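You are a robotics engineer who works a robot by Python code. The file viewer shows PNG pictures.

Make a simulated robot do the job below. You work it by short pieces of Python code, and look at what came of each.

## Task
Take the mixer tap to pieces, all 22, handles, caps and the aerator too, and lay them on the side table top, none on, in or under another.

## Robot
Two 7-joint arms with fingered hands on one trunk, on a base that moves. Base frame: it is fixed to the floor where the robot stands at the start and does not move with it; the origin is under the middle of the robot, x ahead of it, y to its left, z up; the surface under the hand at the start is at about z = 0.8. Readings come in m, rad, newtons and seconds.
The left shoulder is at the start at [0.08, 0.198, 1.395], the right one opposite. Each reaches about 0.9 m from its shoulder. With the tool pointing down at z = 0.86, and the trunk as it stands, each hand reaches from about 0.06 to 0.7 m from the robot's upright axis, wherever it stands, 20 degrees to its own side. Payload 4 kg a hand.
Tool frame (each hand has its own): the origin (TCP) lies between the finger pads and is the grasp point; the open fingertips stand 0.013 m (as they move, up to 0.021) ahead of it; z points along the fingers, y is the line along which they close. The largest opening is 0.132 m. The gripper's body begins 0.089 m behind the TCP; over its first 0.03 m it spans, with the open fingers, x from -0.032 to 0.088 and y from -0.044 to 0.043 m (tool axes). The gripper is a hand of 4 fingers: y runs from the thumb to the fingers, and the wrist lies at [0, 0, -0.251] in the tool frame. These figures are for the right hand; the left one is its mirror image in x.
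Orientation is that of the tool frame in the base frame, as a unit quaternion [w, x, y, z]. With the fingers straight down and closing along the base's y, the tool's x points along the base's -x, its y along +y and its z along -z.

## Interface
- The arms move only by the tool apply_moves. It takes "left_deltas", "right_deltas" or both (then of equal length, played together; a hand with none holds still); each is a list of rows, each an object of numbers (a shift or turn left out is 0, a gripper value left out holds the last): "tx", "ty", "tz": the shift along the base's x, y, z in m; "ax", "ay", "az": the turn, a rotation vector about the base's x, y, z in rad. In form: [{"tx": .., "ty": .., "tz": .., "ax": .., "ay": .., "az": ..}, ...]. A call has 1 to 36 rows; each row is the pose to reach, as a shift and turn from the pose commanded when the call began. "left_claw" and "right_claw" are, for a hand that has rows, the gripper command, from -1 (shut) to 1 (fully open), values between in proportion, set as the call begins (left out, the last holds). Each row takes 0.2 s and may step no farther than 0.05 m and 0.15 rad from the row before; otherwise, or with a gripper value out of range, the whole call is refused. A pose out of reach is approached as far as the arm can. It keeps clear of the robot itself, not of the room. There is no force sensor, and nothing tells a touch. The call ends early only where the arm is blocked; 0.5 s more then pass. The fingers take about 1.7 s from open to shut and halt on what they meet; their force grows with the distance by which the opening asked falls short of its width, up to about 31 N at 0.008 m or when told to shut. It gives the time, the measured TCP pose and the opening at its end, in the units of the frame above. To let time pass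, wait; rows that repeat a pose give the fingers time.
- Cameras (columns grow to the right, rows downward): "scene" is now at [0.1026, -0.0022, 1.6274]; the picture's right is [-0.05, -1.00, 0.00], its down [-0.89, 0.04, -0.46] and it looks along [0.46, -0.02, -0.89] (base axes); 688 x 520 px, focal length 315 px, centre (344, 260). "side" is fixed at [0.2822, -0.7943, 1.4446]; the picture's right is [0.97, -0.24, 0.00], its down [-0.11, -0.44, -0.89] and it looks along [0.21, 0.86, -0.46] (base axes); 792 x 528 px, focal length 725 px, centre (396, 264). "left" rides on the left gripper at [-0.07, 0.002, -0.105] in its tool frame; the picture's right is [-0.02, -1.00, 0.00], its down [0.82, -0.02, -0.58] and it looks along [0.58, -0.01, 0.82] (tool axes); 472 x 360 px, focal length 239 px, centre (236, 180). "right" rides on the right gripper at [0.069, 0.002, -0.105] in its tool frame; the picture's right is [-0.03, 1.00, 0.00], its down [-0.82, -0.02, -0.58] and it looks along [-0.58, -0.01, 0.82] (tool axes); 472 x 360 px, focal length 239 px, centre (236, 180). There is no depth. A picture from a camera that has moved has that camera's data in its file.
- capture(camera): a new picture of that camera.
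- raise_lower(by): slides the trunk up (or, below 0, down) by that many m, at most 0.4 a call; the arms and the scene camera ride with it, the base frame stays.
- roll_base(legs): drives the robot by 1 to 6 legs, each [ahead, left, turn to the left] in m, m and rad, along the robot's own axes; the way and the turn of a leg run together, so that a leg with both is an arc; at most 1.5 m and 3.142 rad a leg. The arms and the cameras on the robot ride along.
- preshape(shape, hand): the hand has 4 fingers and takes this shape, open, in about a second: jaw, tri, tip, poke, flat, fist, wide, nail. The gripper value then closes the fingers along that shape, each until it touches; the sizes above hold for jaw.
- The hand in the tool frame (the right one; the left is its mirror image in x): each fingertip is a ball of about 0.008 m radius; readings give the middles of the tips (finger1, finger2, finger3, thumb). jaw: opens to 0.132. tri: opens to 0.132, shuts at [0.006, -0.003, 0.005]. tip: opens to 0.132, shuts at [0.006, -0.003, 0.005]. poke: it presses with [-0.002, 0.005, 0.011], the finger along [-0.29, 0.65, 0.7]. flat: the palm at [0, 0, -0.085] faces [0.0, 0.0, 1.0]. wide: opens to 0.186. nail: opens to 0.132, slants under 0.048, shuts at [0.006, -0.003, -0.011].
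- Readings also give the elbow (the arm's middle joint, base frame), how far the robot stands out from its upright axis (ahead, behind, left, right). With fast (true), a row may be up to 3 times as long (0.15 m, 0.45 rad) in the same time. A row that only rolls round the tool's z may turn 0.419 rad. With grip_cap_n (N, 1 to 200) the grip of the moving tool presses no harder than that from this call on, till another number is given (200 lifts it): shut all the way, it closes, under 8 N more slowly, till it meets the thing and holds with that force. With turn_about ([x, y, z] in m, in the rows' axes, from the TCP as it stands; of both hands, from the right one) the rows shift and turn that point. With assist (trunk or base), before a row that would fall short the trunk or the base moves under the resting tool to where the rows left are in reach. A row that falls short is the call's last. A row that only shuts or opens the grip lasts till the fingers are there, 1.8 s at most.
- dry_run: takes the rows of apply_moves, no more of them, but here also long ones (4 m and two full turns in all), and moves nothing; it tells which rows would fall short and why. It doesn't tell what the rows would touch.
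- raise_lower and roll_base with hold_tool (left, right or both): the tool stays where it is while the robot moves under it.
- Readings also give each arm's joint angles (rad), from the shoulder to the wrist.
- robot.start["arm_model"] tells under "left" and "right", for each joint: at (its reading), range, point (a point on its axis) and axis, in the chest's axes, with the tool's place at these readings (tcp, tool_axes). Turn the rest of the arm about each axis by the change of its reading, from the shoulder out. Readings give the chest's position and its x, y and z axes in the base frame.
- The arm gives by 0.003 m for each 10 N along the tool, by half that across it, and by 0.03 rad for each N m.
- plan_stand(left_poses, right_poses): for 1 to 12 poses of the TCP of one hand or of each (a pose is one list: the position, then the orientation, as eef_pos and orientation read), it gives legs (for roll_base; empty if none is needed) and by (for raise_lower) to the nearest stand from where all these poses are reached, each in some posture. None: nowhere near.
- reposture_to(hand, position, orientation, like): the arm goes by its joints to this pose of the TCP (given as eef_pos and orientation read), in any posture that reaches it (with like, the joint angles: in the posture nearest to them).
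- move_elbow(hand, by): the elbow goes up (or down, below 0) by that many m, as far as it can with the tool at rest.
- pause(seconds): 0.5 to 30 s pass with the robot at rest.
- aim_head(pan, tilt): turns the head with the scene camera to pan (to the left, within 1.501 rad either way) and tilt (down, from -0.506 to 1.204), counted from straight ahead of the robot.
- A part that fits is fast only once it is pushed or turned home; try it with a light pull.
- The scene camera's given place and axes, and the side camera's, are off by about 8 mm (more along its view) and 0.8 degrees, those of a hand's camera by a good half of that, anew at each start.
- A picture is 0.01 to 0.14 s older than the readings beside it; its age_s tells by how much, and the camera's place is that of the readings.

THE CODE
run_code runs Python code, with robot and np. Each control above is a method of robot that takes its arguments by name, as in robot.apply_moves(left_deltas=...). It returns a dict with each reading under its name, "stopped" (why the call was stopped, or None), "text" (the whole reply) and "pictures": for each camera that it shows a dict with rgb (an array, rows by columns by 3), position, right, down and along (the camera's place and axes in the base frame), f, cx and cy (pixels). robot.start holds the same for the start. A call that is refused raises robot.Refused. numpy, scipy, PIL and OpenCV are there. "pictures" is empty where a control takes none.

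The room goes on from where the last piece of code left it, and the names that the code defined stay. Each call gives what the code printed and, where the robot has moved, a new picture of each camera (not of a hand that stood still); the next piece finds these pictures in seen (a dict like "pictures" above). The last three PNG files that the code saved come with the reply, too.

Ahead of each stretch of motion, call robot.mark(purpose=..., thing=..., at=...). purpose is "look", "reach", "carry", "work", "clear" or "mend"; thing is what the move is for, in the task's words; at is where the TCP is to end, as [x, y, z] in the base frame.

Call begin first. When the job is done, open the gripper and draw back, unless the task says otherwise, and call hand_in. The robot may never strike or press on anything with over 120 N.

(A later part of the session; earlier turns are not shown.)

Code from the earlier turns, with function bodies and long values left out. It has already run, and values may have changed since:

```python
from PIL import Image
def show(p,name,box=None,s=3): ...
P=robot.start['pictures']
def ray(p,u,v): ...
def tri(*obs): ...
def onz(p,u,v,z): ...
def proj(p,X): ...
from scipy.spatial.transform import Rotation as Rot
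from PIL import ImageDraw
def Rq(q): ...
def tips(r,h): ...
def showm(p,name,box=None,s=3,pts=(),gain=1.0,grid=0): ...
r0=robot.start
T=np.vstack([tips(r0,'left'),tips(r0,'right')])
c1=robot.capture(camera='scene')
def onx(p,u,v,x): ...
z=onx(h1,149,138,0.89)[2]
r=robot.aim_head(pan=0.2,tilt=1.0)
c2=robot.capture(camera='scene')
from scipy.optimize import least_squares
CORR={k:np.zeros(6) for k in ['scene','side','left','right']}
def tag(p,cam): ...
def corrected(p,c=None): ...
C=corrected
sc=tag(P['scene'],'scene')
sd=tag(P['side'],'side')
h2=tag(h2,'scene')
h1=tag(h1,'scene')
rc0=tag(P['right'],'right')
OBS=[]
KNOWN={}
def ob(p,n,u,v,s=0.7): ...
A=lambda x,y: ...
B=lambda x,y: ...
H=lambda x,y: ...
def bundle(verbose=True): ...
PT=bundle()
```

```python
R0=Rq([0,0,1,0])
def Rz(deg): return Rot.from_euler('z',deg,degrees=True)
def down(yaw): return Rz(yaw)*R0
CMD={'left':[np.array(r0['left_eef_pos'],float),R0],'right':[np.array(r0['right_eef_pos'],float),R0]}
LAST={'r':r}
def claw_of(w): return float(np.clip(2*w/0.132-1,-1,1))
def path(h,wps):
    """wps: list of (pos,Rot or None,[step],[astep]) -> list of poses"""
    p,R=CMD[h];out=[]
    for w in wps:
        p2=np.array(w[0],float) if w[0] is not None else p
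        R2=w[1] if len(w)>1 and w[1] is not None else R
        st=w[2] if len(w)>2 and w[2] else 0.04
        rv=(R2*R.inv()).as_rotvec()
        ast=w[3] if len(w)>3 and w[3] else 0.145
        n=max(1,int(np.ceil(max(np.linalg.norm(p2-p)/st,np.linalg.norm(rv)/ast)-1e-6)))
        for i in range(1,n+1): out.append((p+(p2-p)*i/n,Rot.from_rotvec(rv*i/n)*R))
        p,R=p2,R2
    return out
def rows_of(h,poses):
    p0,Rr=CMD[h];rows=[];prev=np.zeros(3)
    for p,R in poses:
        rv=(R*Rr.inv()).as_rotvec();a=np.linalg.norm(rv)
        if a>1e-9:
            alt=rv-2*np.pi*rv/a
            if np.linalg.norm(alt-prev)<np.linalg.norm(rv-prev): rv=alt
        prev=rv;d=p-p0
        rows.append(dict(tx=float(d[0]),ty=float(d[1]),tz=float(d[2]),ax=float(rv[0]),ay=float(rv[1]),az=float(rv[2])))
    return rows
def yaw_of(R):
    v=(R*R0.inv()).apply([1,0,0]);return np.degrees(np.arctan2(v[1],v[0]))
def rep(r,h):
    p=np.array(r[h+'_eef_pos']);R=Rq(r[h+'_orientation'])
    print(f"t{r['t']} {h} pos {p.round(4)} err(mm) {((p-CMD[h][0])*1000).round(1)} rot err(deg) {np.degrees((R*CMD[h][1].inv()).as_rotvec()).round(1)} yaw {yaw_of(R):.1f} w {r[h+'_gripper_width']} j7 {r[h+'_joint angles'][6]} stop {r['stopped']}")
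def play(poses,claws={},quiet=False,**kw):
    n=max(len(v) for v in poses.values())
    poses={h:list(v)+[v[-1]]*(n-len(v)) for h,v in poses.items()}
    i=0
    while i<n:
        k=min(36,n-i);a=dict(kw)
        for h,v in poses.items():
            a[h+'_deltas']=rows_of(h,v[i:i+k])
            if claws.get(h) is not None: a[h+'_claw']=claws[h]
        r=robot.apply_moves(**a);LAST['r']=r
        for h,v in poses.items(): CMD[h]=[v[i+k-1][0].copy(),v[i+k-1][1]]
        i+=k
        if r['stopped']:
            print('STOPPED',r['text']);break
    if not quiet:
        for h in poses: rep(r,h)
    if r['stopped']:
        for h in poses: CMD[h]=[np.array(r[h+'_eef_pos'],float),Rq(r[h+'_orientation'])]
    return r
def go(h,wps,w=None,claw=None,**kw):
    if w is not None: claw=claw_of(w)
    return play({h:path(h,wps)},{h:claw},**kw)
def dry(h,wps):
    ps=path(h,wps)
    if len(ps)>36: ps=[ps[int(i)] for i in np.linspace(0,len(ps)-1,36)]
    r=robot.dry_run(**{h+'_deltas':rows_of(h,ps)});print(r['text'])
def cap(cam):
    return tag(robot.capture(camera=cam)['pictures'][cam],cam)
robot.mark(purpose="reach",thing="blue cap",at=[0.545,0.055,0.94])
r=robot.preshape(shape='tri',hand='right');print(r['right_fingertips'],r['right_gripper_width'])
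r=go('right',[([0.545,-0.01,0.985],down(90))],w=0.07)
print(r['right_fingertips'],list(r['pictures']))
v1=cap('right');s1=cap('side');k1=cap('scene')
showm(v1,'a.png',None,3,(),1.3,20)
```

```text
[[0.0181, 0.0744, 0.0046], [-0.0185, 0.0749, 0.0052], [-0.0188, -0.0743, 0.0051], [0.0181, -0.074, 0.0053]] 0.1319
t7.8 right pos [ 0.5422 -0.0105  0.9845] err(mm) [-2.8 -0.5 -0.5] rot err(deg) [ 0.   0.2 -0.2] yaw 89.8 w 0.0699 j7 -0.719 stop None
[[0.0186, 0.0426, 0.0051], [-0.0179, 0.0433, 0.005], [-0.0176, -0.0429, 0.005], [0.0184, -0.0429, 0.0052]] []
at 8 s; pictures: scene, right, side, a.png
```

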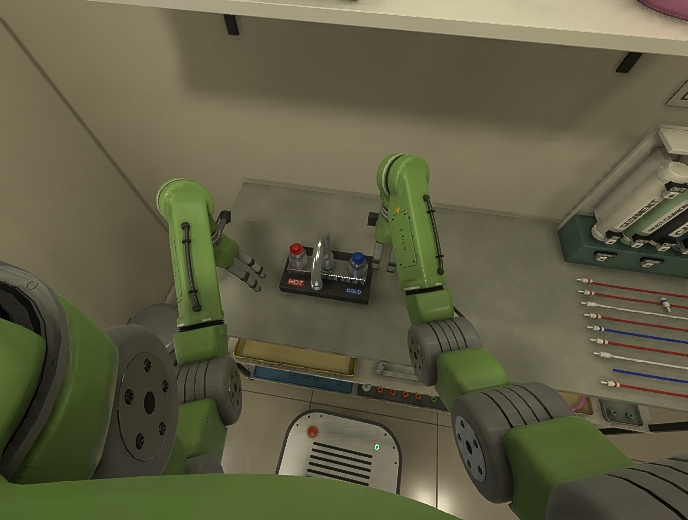

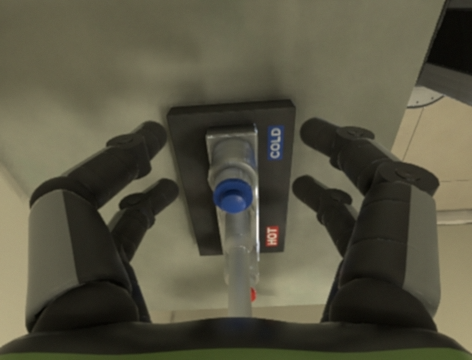

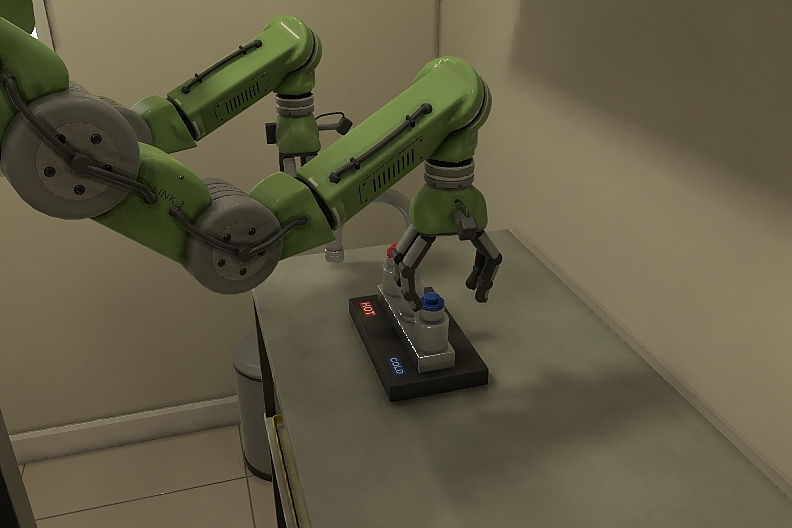

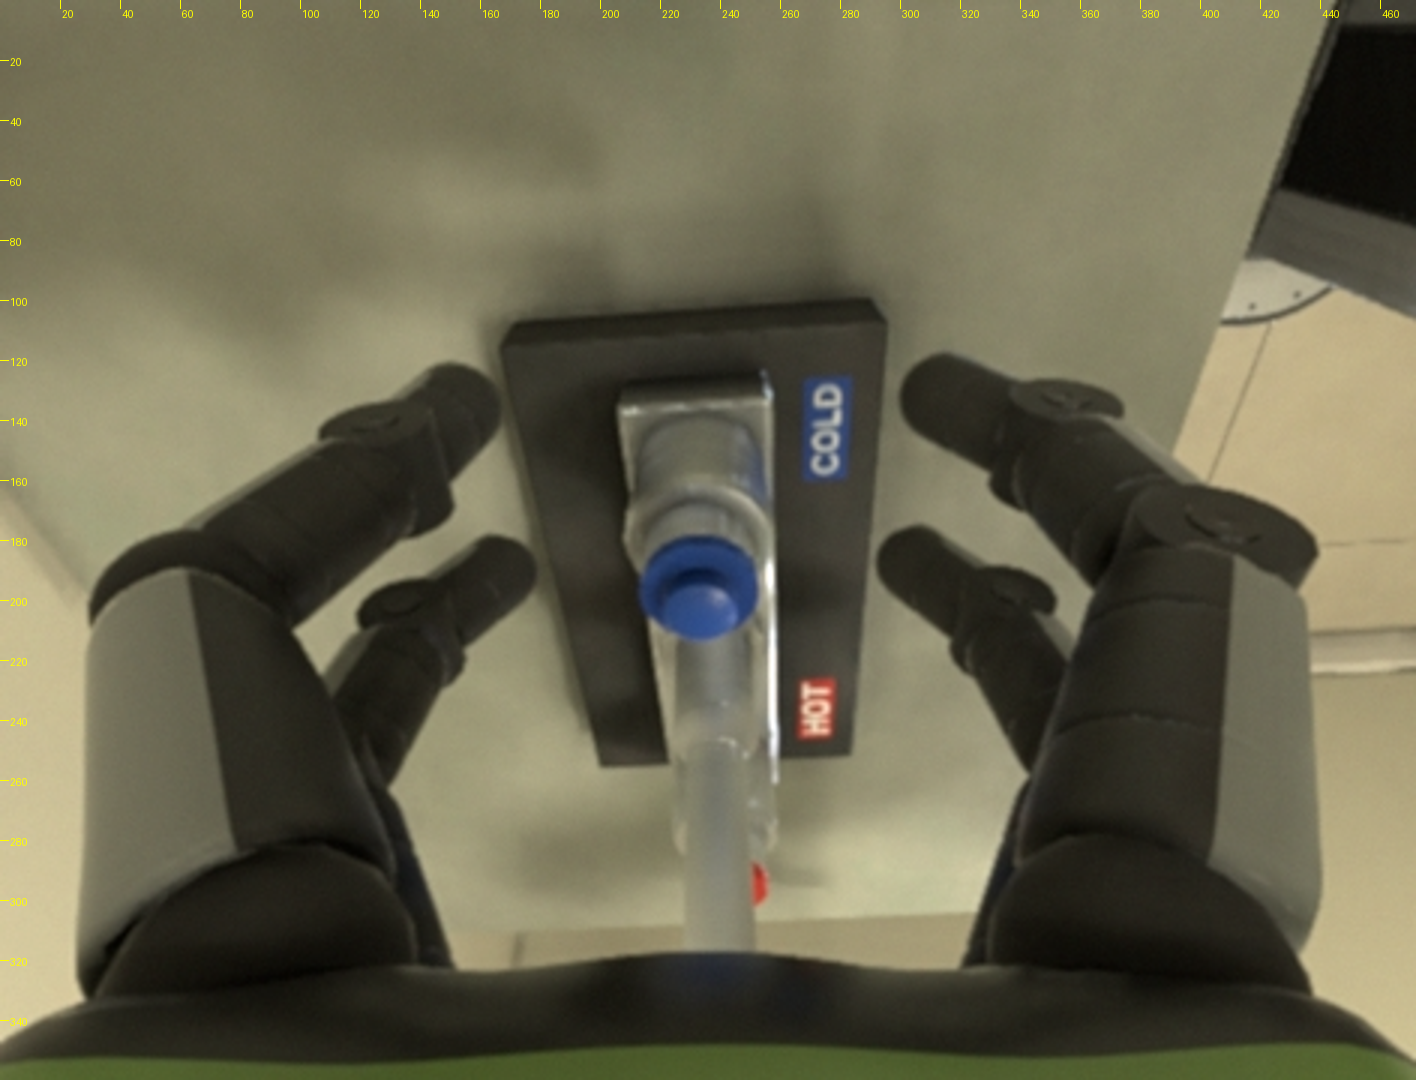

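```python
print(r['text'])
T1=tips(r,'right')
showm(C(v1),'a.png',(150,90,320,290),7,[PT[k] for k in ['blue','bFRt','bBRt','bFRb','yFRt','yBRt','bFLt']],1.3,10)
showm(C(s1),'b.png',(310,170,520,410),5,list(T1)+[PT['blue']],1.5,20)
```

```text
t: 7.8
left_eef_pos: [0.4011, 0.3434, 0.9863]
left_orientation: [-0.002, 0.001, 1.0, 0.0]
left_gripper_width: 0.132
left_shape: jaw
left_fingertips: [[-0.0175, 0.0748, 0.0046], [0.0181, 0.0739, 0.0051], [0.0179, -0.0739, 0.0056], [-0.0178, -0.0743, 0.0049]]
left_joint angles: [0.424, -0.489, 1.169, 1.285, 1.045, -2.58, 2.19]
left_elbow: [0.1304, 0.2204, 1.1525]
right_eef_pos: [0.5422, -0.0105, 0.9845]
right_orientation: [-0.001, -0.706, 0.708, 0.001]
right_gripper_width: 0.0699
right_shape: tri
right_fingertips: [[0.0186, 0.0426, 0.0051], [-0.0179, 0.0433, 0.005], [-0.0176, -0.0429, 0.005], [0.0184, -0.0429, 0.0052]]
right_joint angles: [-0.382, 0.475, 0.145, 1.374, 2.039, 2.649, -0.719]
right_elbow: [0.2709, -0.1215, 1.1464]
right joints allow a turn about the tool's z of: [3.84, -2.618]
trunk travel left (down, up): [-0.805, 0.035]
robot x, y, heading: [0.0028, 0.0007, 0.003]
stands out: [0.615, 0.275, 0.426, 0.285]
chest position: [0.0031, 0.0014, 1.4105]
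chest axes: [[1.0, 0.0, -0.002], [0.0, 1.0, -0.0008], [0.002, 0.0008, 1.0]]
head pan, tilt: [0.199, 1.002]
at 8 s; pictures: a.png, b.png
```

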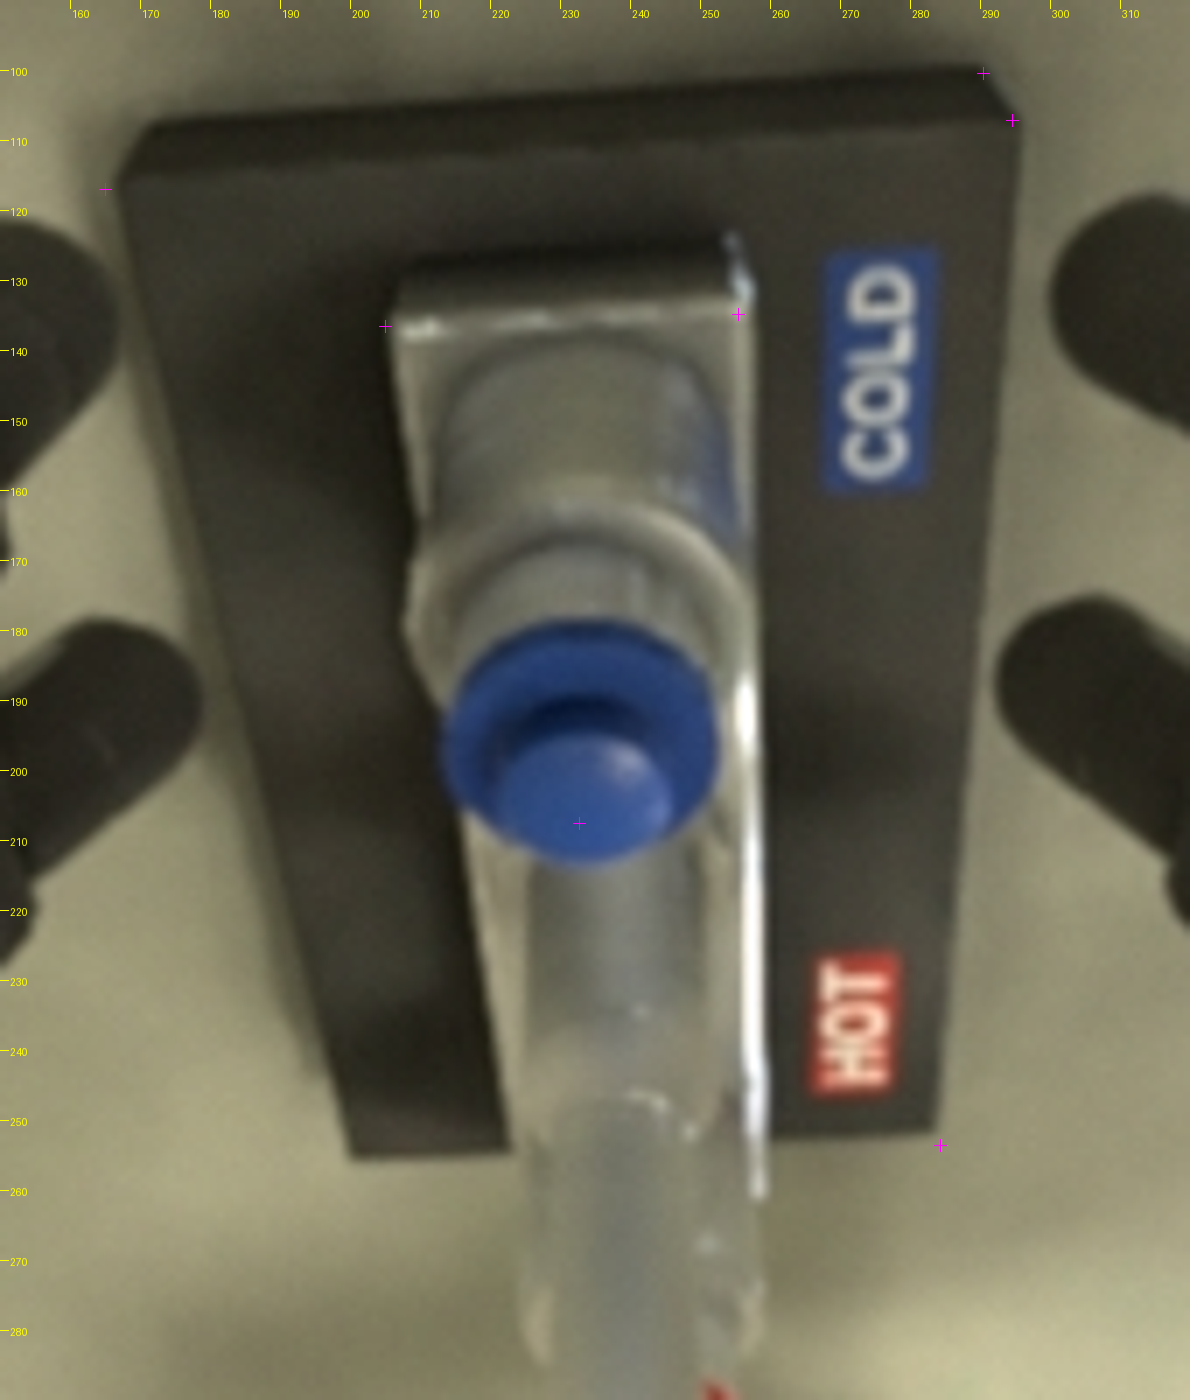

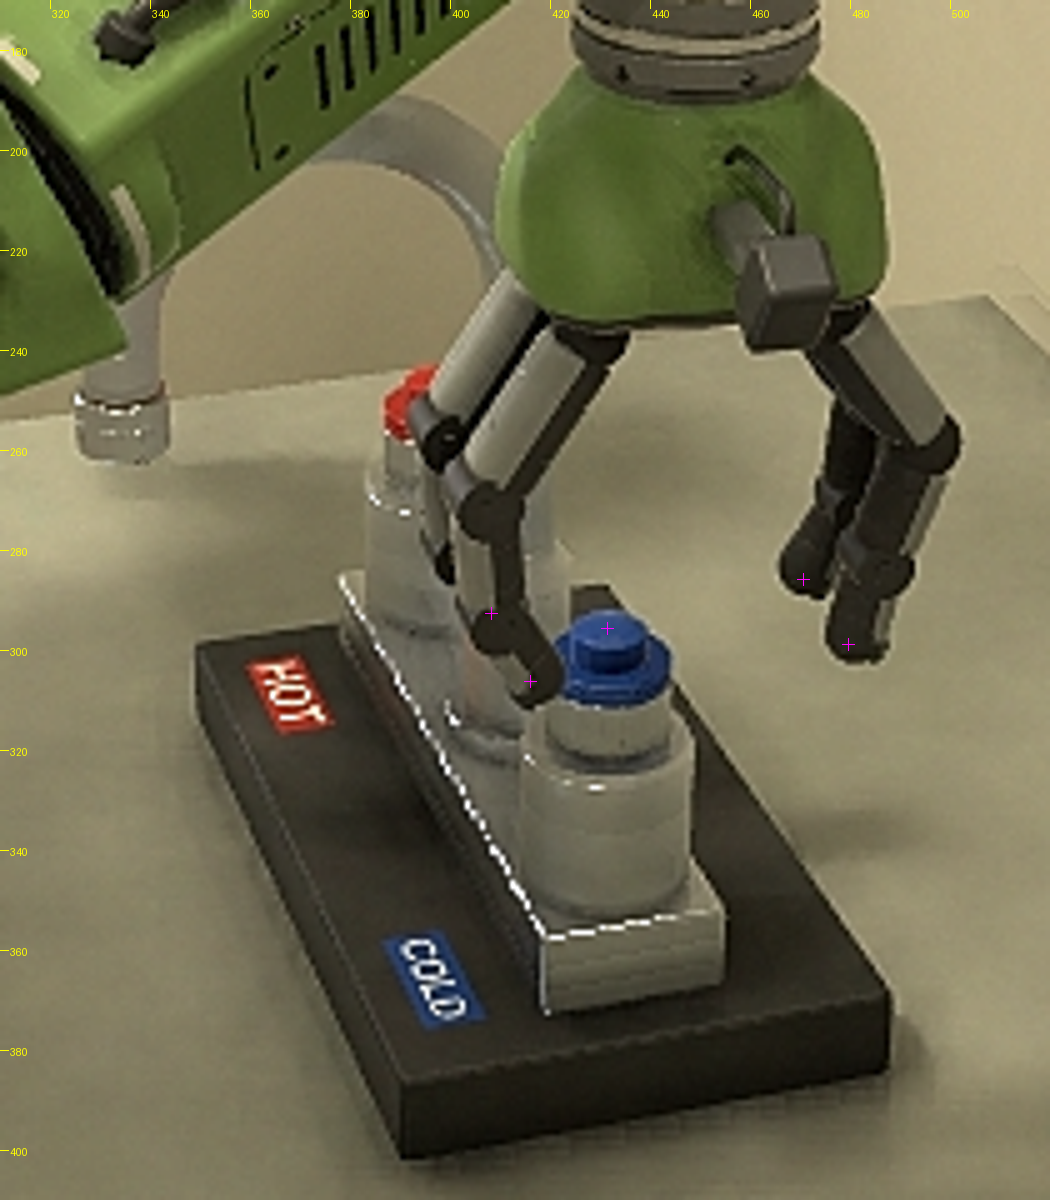

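```python
V=lambda x,y:(150+x/7,90+y/7)
for n,xy in [('blue',(583,797)),('bFRt',(1021,122)),('bBRt',(117,177)),('bFRb',(985,64)),('bFLt',(936,1131)),('yFRt',(753,298)),('yBRt',(392,315))]:
    ob(v1,n,*V(*xy),0.7)
for i,X in enumerate(T1): KNOWN['T1_%d'%i]=X
ob(v1,'T1_3',151.3,136,1);ob(v1,'T1_2',165.5,191,1);ob(v1,'T1_0',315,132.6,1);ob(v1,'T1_1',305.2,187.5,1)
S=lambda x,y:(310+x/5,170+y/5)
ob(s1,'T1_0',*S(536,677));ob(s1,'T1_3',*S(854,636));ob(s1,'T1_2',*S(807,571))
PT=bundle()
def circ(c,r,z,n=40):
    a=np.linspace(0,2*np.pi,n+1);return np.c_[c[0]+r*np.cos(a),c[1]+r*np.sin(a),np.full(n+1,z)]
def over(p,box=None,s=3,curves=(),pts=(),gain=1.3,grid=10,gamma=1.0):
    p=C(p)
    a=np.asarray(p['rgb']).astype(float)/255
    a=(np.clip(a*gain,0,1)**gamma*255).astype(np.uint8)
    im=Image.fromarray(a)
    if box is None: box=(0,0,im.width,im.height)
    box=tuple(int(b) for b in box)
    im=im.crop(box);im=im.resize((int(im.width*s),int(im.height*s)),Image.BICUBIC)
    d=ImageDraw.Draw(im);o=np.array(box[:2])
    for cv in curves:
        for X in cv:
            x,y=(proj(p,X)-o)*s;d.ellipse([x-1,y-1,x+1,y+1],fill=(0,255,0))
    for X in pts:
        x,y=(proj(p,X)-o)*s
        d.line([x-6,y,x+6,y],fill=(255,0,255),width=2);d.line([x,y-6,x,y+6],fill=(255,0,255),width=2)
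    if grid:
        for u in range((box[0]//grid+1)*grid,box[2],grid):
            d.line([(u-box[0])*s,0,(u-box[0])*s,8],fill=(255,255,0)); d.text(((u-box[0])*s+2,8),str(u),fill=(255,255,0))
        for v in range((box[1]//grid+1)*grid,box[3],grid):
            d.line([0,(v-box[1])*s,8,(v-box[1])*s],fill=(255,255,0)); d.text((10,(v-box[1])*s-4),str(v),fill=(255,255,0))
    return im
def around(p,X,half,size=700,**kw):
    pc=C(p);u,v=proj(pc,X);z=(np.array(X)-pc['position'])@pc['along'];h=int(half*pc['f']/z)
    u=int(round(u));v=int(round(v))
    return over(p,(u-h,v-h,u+h,v+h),size/(2*h),**kw)
def cat(ims,name='a.png'):
    W=sum(i.width for i in ims);Hh=max(i.height for i in ims)
    o=Image.new('RGB',(W,Hh));x=0
    for i in ims: o.paste(i,(x,0));x+=i.width
    o.save(name)
cb=PT['blue'][:2]
cv=[circ(cb,.010,.941),circ(cb,.0165,.932),circ(cb,.0165,.927),circ(cb,.016,.911),circ(cb,.023,.910),circ(cb,.023,.861)]
cat([around(v1,[*cb,.91],.05,curves=cv),around(sd,[*cb,.90],.06,curves=cv,gain=1.7)])
cat([around(v1,[*cb,.91],.05),around(sd,[*cb,.90],.06,gain=1.7)],'b.png')
```

```text
scene [-0.0285  0.0106 -0.0089  0.0018 -0.0003 -0.0064]
side [-0.0051  0.0043 -0.0045 -0.0022 -0.0056 -0.0089]
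left [-0.  0.  0.  0.  0. -0.]
right [-0.0042 -0.0024 -0.0027  0.0026  0.0025 -0.0067]
bBRt [0.6208 0.0129 0.8318]
bFLt [0.4643 0.2683 0.8255]
bFRb [0.4745 0.0081 0.8017]
bFRt [0.4742 0.0085 0.8286]
blue [0.5451 0.0543 0.94  ]
red [0.5373 0.2243 0.9407]
tBL [0.8624 0.537  0.7967]
yBRt [0.5743 0.0262 0.8585]
yFLt [0.5123 0.2533 0.8545]
yFRt [0.5194 0.0243 0.8605]
res side blue [-0.2  1.1]
at 8 s; pictures: a.png, b.png
```

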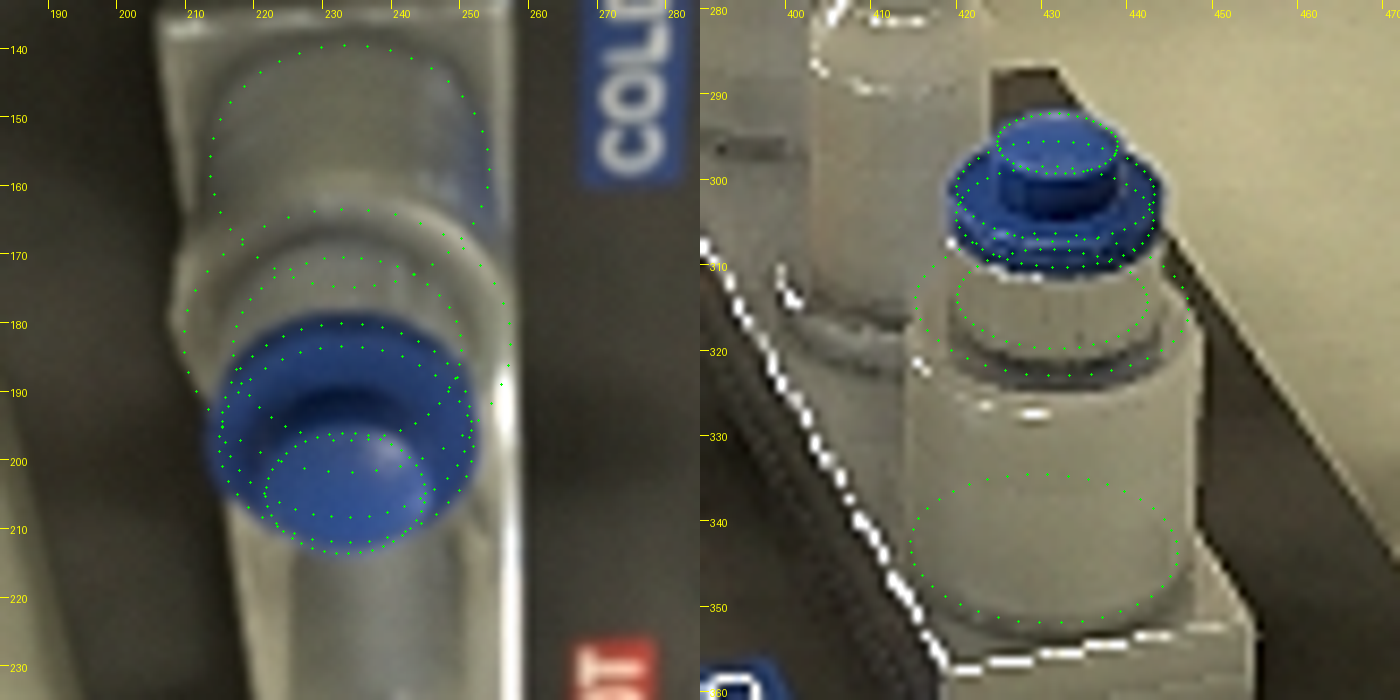

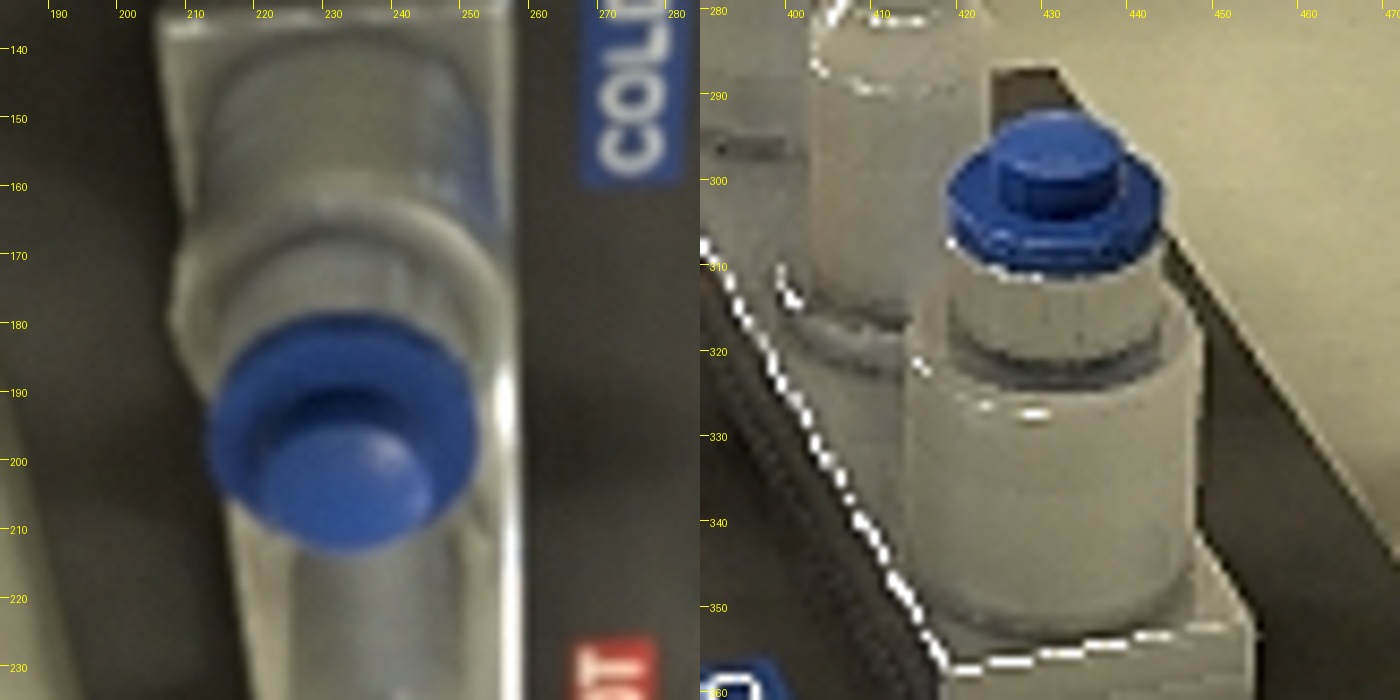

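```python
def sync(h,r=None):
    r=r or LAST['r'];CMD[h]=[np.array(r[h+'_eef_pos'],float),Rq(r[h+'_orientation'])]
sync('right')
cb=np.array([0.5451,0.0543]);YAW=2.7
robot.mark(purpose="reach",thing="blue cap",at=[*cb,0.934])
r=go('right',[([cb[0],0.035,0.975],down(90+YAW),0.025),([*cb,0.958],None,0.015),([*cb,0.934],None,0.01)],w=0.045)
print(r['right_fingertips'])
v2=cap('right');s2=cap('side')
cv=[circ(cb,.0105,.940),circ(cb,.0175,.931),circ(cb,.0175,.926),circ(cb,.024,.908)]
cat([around(v2,[*cb,.925],.05,curves=cv,pts=tips(r,'right')),around(s2,[*cb,.92],.06,pts=tips(r,'right'),gain=1.7)])
```

```text
t9.5 right pos [0.545  0.0528 0.9345] err(mm) [-0.1 -1.5  0.5] rot err(deg) [-0.1  0.1 -0.1] yaw 92.6 w 0.0452 j7 -0.363 stop None
[[0.0177, 0.0302, 0.0045], [-0.0177, 0.0303, 0.0053], [-0.0178, -0.0295, 0.0046], [0.0175, -0.0297, 0.0049]]
at 10 s; pictures: scene, right, side, a.png
```

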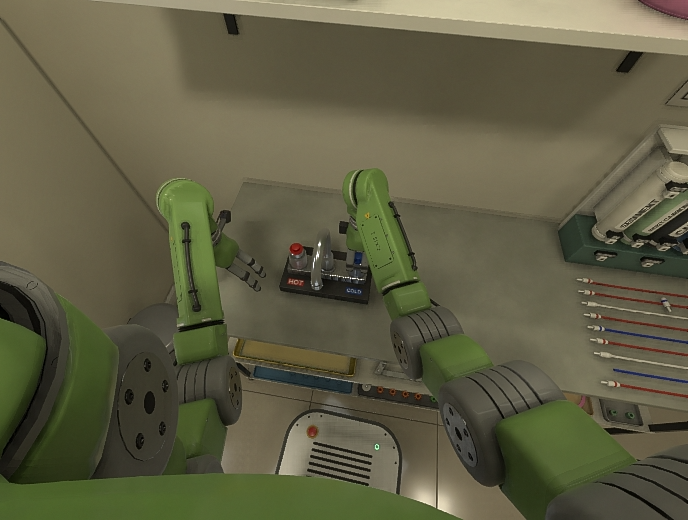

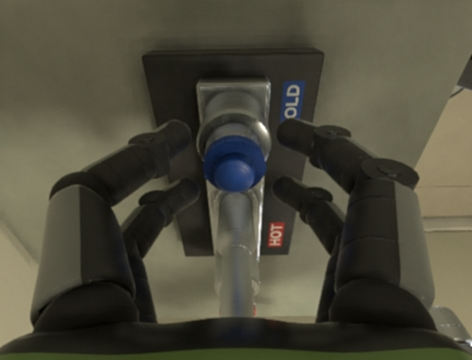

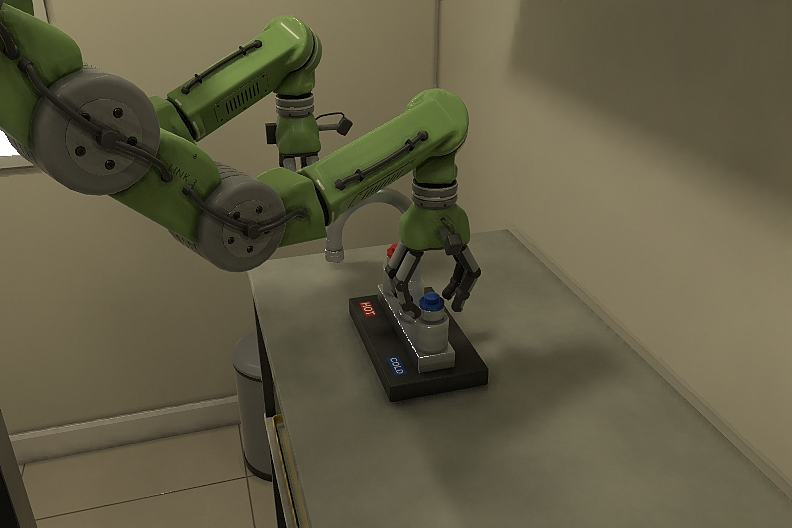

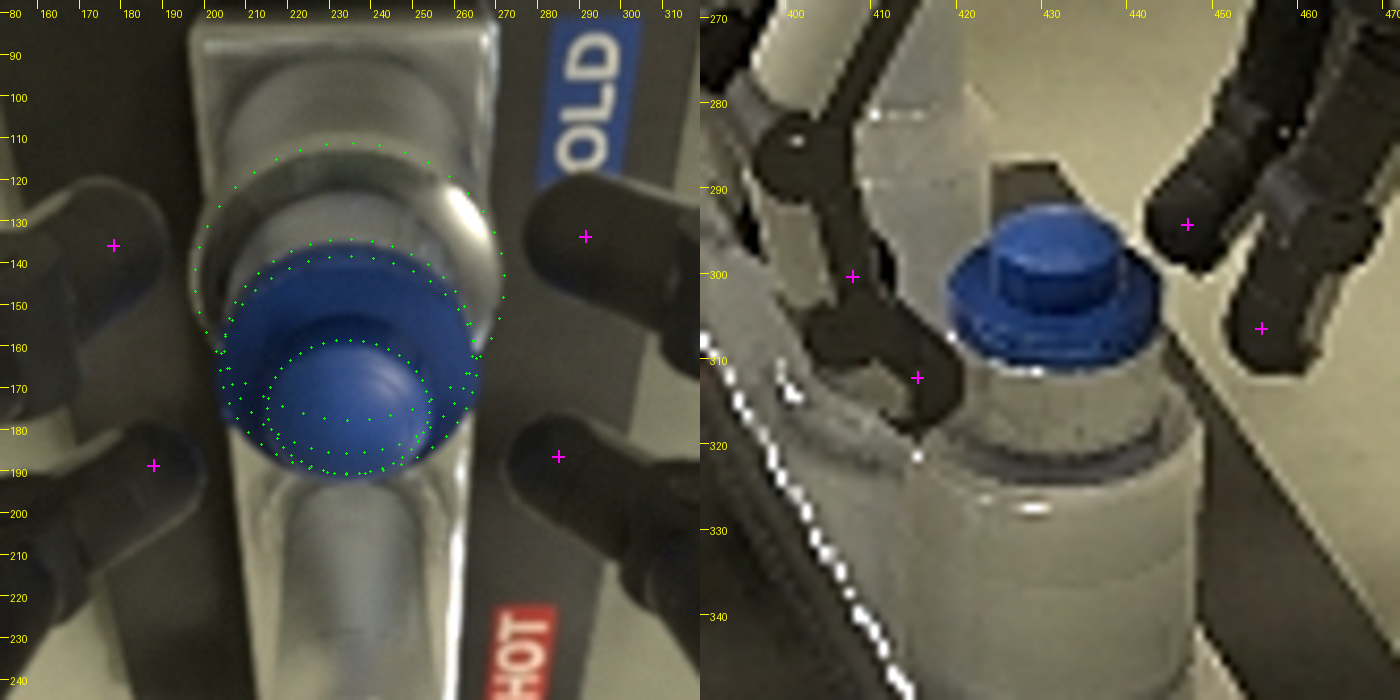

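```python
sync('right')
cb=np.array([0.5451,0.0546])
robot.mark(purpose="work",thing="blue cap",at=[*cb,0.94])
r=go('right',[([*cb,0.9342],None)],claw=-1,grip_cap_n=22)
print(r['right_fingertips'])
r=go('right',[([*cb,0.9342],None)])
print(r['right_fingertips'])
v3=cap('right');s3=cap('side')
cat([around(v3,[*cb,.925],.05,curves=cv,pts=tips(r,'right')),around(s3,[*cb,.92],.06,pts=tips(r,'right'),gain=1.7)])
```

```text
t10.2 right pos [0.5456 0.0553 0.935 ] err(mm) [0.5 0.7 0.8] rot err(deg) [ 0.2  0.  -0. ] yaw 92.6 w 0.0329 j7 -0.354 stop None
[[0.0181, 0.0251, 0.0049], [-0.0189, 0.0258, 0.005], [-0.0178, -0.0252, 0.0057], [0.0187, -0.0221, 0.0051]]
t11.2 right pos [0.5457 0.0552 0.9349] err(mm) [0.6 0.6 0.7] rot err(deg) [ 0.2 -0.2  0. ] yaw 92.6 w 0.0181 j7 -0.354 stop None
[[0.0178, 0.0156, 0.0053], [-0.0181, 0.0162, 0.0051], [-0.0178, -0.0149, 0.0051], [0.0193, -0.016, 0.0054]]
at 11 s; pictures: scene, right, side, a.png
```

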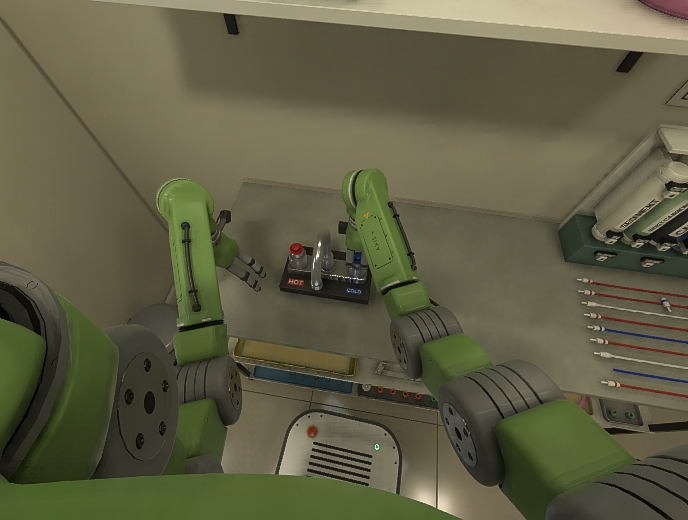

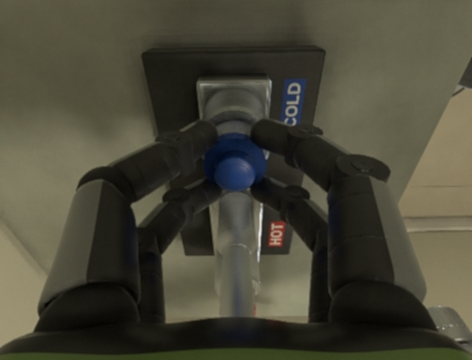

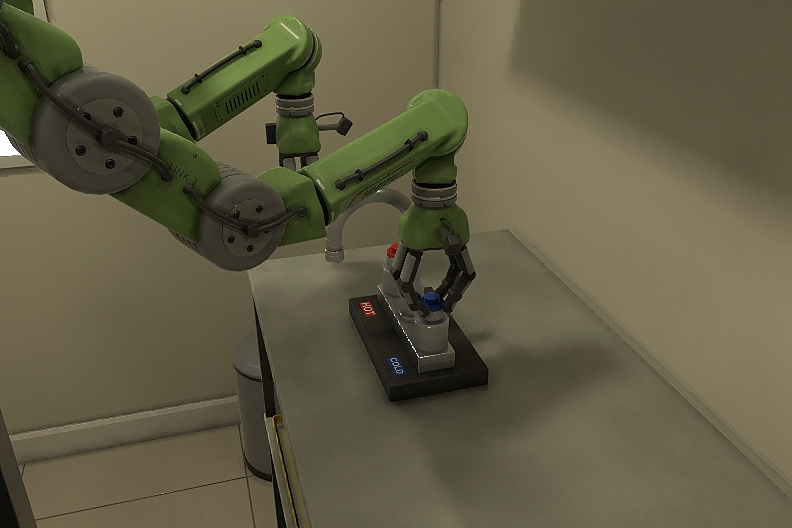

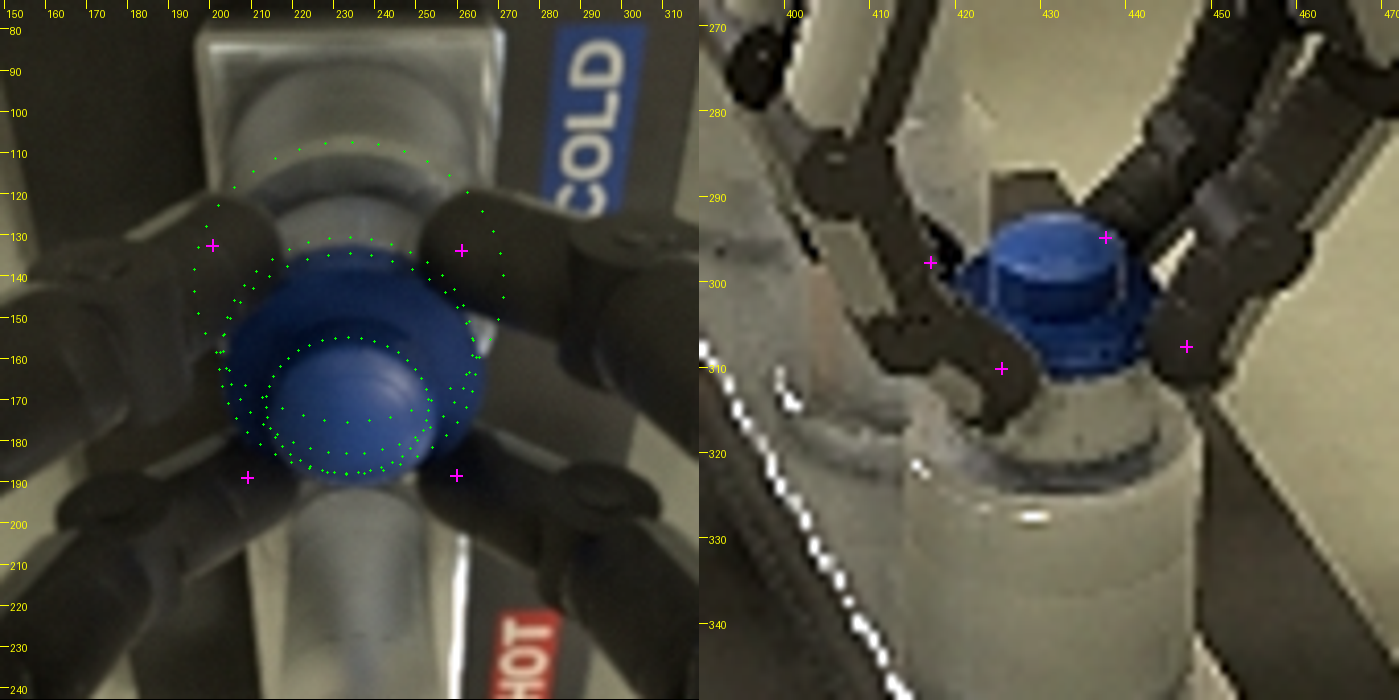

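```python
r=go('right',[([*cb,0.9402],None,0.003)])
print(r['right_fingertips'])
v4=cap('right');s4=cap('side')
cat([around(v4,[*cb,.925],.05,pts=tips(r,'right')),around(s4,[*cb,.92],.06,pts=tips(r,'right'),gain=1.7)])
```

```text
t12.2 right pos [0.5448 0.055  0.9415] err(mm) [-0.3  0.4  1.3] rot err(deg) [ 0.1 -0.1  0. ] yaw 92.6 w 0.015 j7 -0.374 stop None
[[0.0181, 0.0111, 0.0032], [-0.0176, 0.0112, 0.0029], [-0.0183, -0.0142, 0.0043], [0.0208, -0.0065, 0.001]]
at 12 s; pictures: scene, right, side, a.png
```

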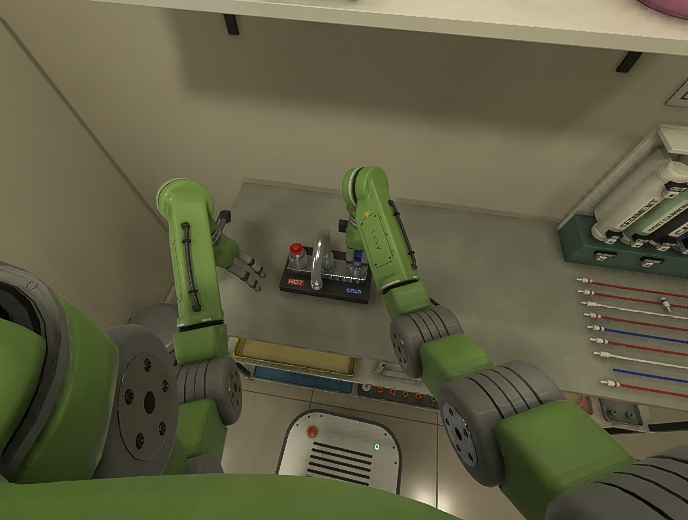

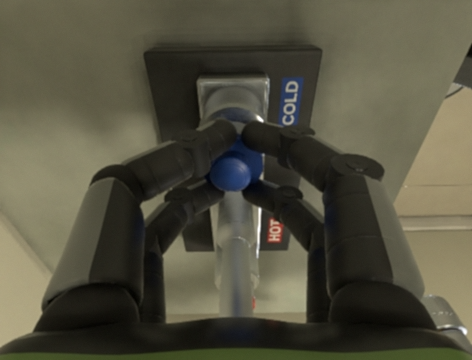

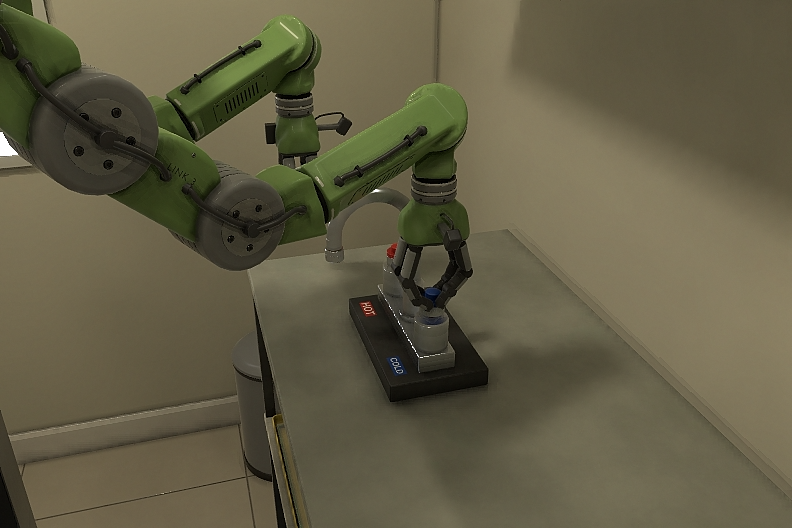

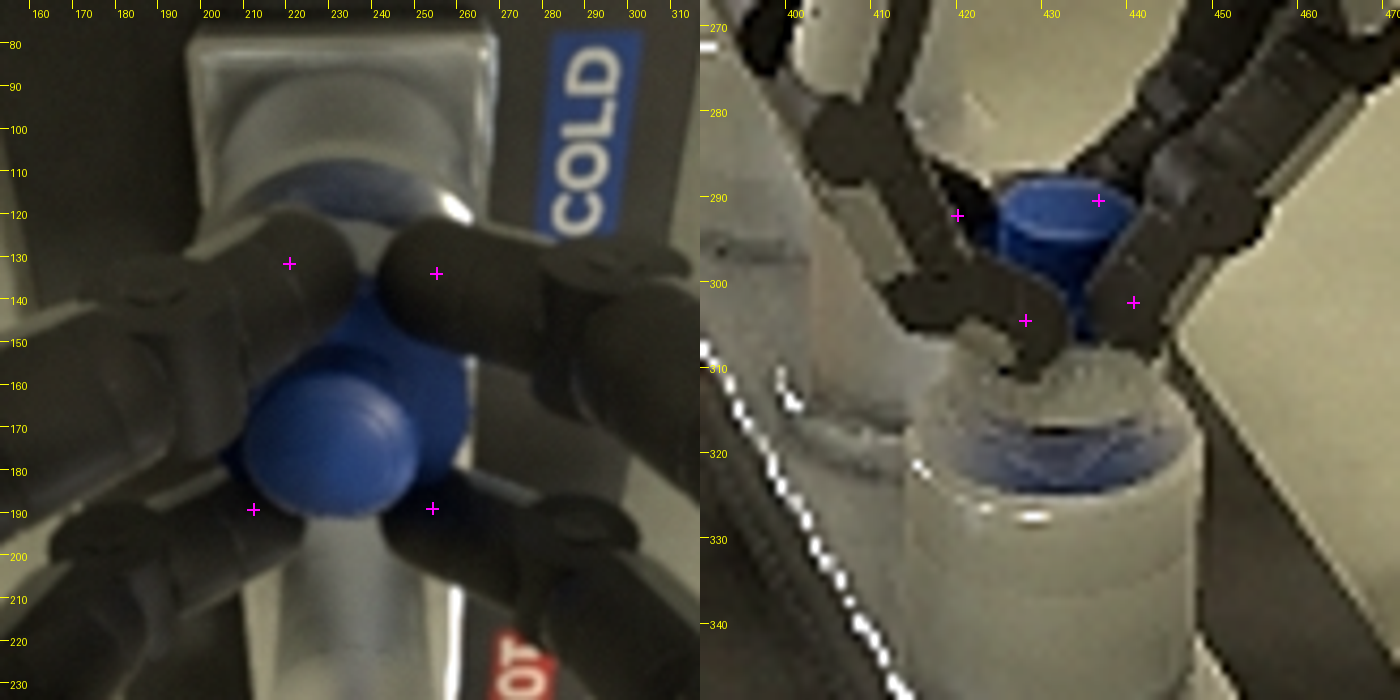

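```python
robot.mark(purpose="carry",thing="blue cap",at=[*cb,0.975])
r=go('right',[([*cb,0.950],None,0.005),([*cb,0.975],None,0.012)],claw=-1,grip_cap_n=9)
print(r['right_fingertips'])
v5=cap('right');s5=cap('side')
cat([around(v5,[*cb,.935],.06,pts=tips(r,'right')),around(s5,[*cb,.94],.06,pts=tips(r,'right'),gain=1.7)])
```

```text
t13.7 right pos [0.5462 0.0557 0.9751] err(mm) [1.1 1.1 0.1] rot err(deg) [ 0.1 -0.1  0. ] yaw 92.6 w 0.0142 j7 -0.49 stop None
[[0.0177, 0.01, 0.0026], [-0.0176, 0.0112, 0.0029], [-0.0178, -0.0164, 0.0039], [0.0198, -0.0069, 0.0025]]
at 14 s; pictures: scene, right, side, a.png
```

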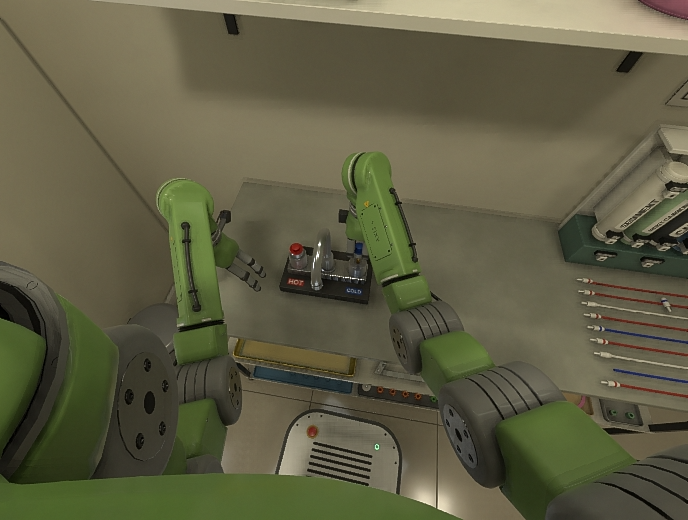

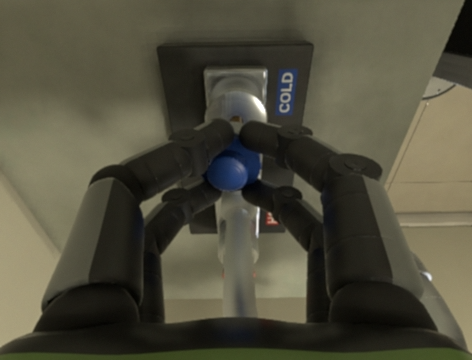

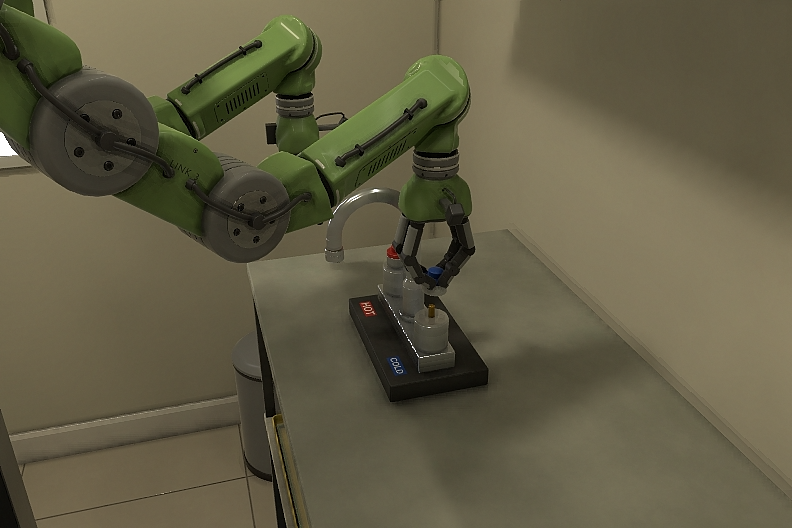

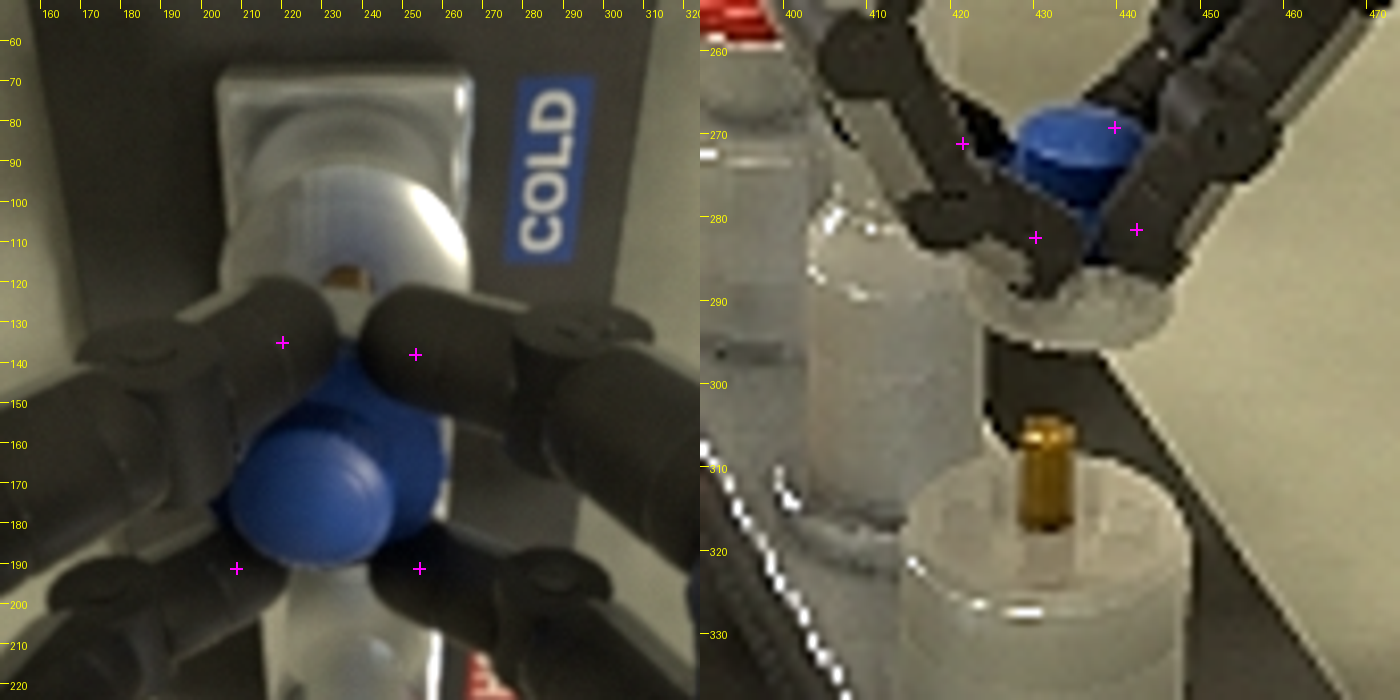

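```python
ZT=0.801
pb=np.array([0.43,-0.08])
robot.mark(purpose="carry",thing="cold handle with its cap",at=[*pb,0.830])
r=go('right',[([0.525,0.01,0.975],None,0.025),([0.47,-0.05,0.93],None,0.035),([*pb,0.865],None,0.03),([*pb,0.84],None,0.013),([*pb,0.831],None,0.005)])
print(r['right_fingertips'])
v6=cap('right');s6=cap('side')
cv=[circ(pb,.017,ZT)]
cat([around(v6,[*pb,.82],.05,pts=tips(r,'right'),curves=cv),around(s6,[*pb,.82],.05,pts=tips(r,'right'),gain=1.7,curves=cv)])
cat([around(s6,[*cb,.9],.06,gain=1.7),around(s6,[0.48,0.135,.97],.14,gain=1.7)],'b.png')
```

```text
t17.3 right pos [ 0.4303 -0.0805  0.8312] err(mm) [ 0.3 -0.5  0.2] rot err(deg) [0. 0. 0.] yaw 92.6 w 0.0148 j7 -0.442 stop None
[[0.0177, 0.01, 0.0026], [-0.0176, 0.0112, 0.0029], [-0.0182, -0.016, 0.005], [0.0202, -0.008, 0.0022]]
at 17 s; pictures: scene, right, side, a.png, b.png
```

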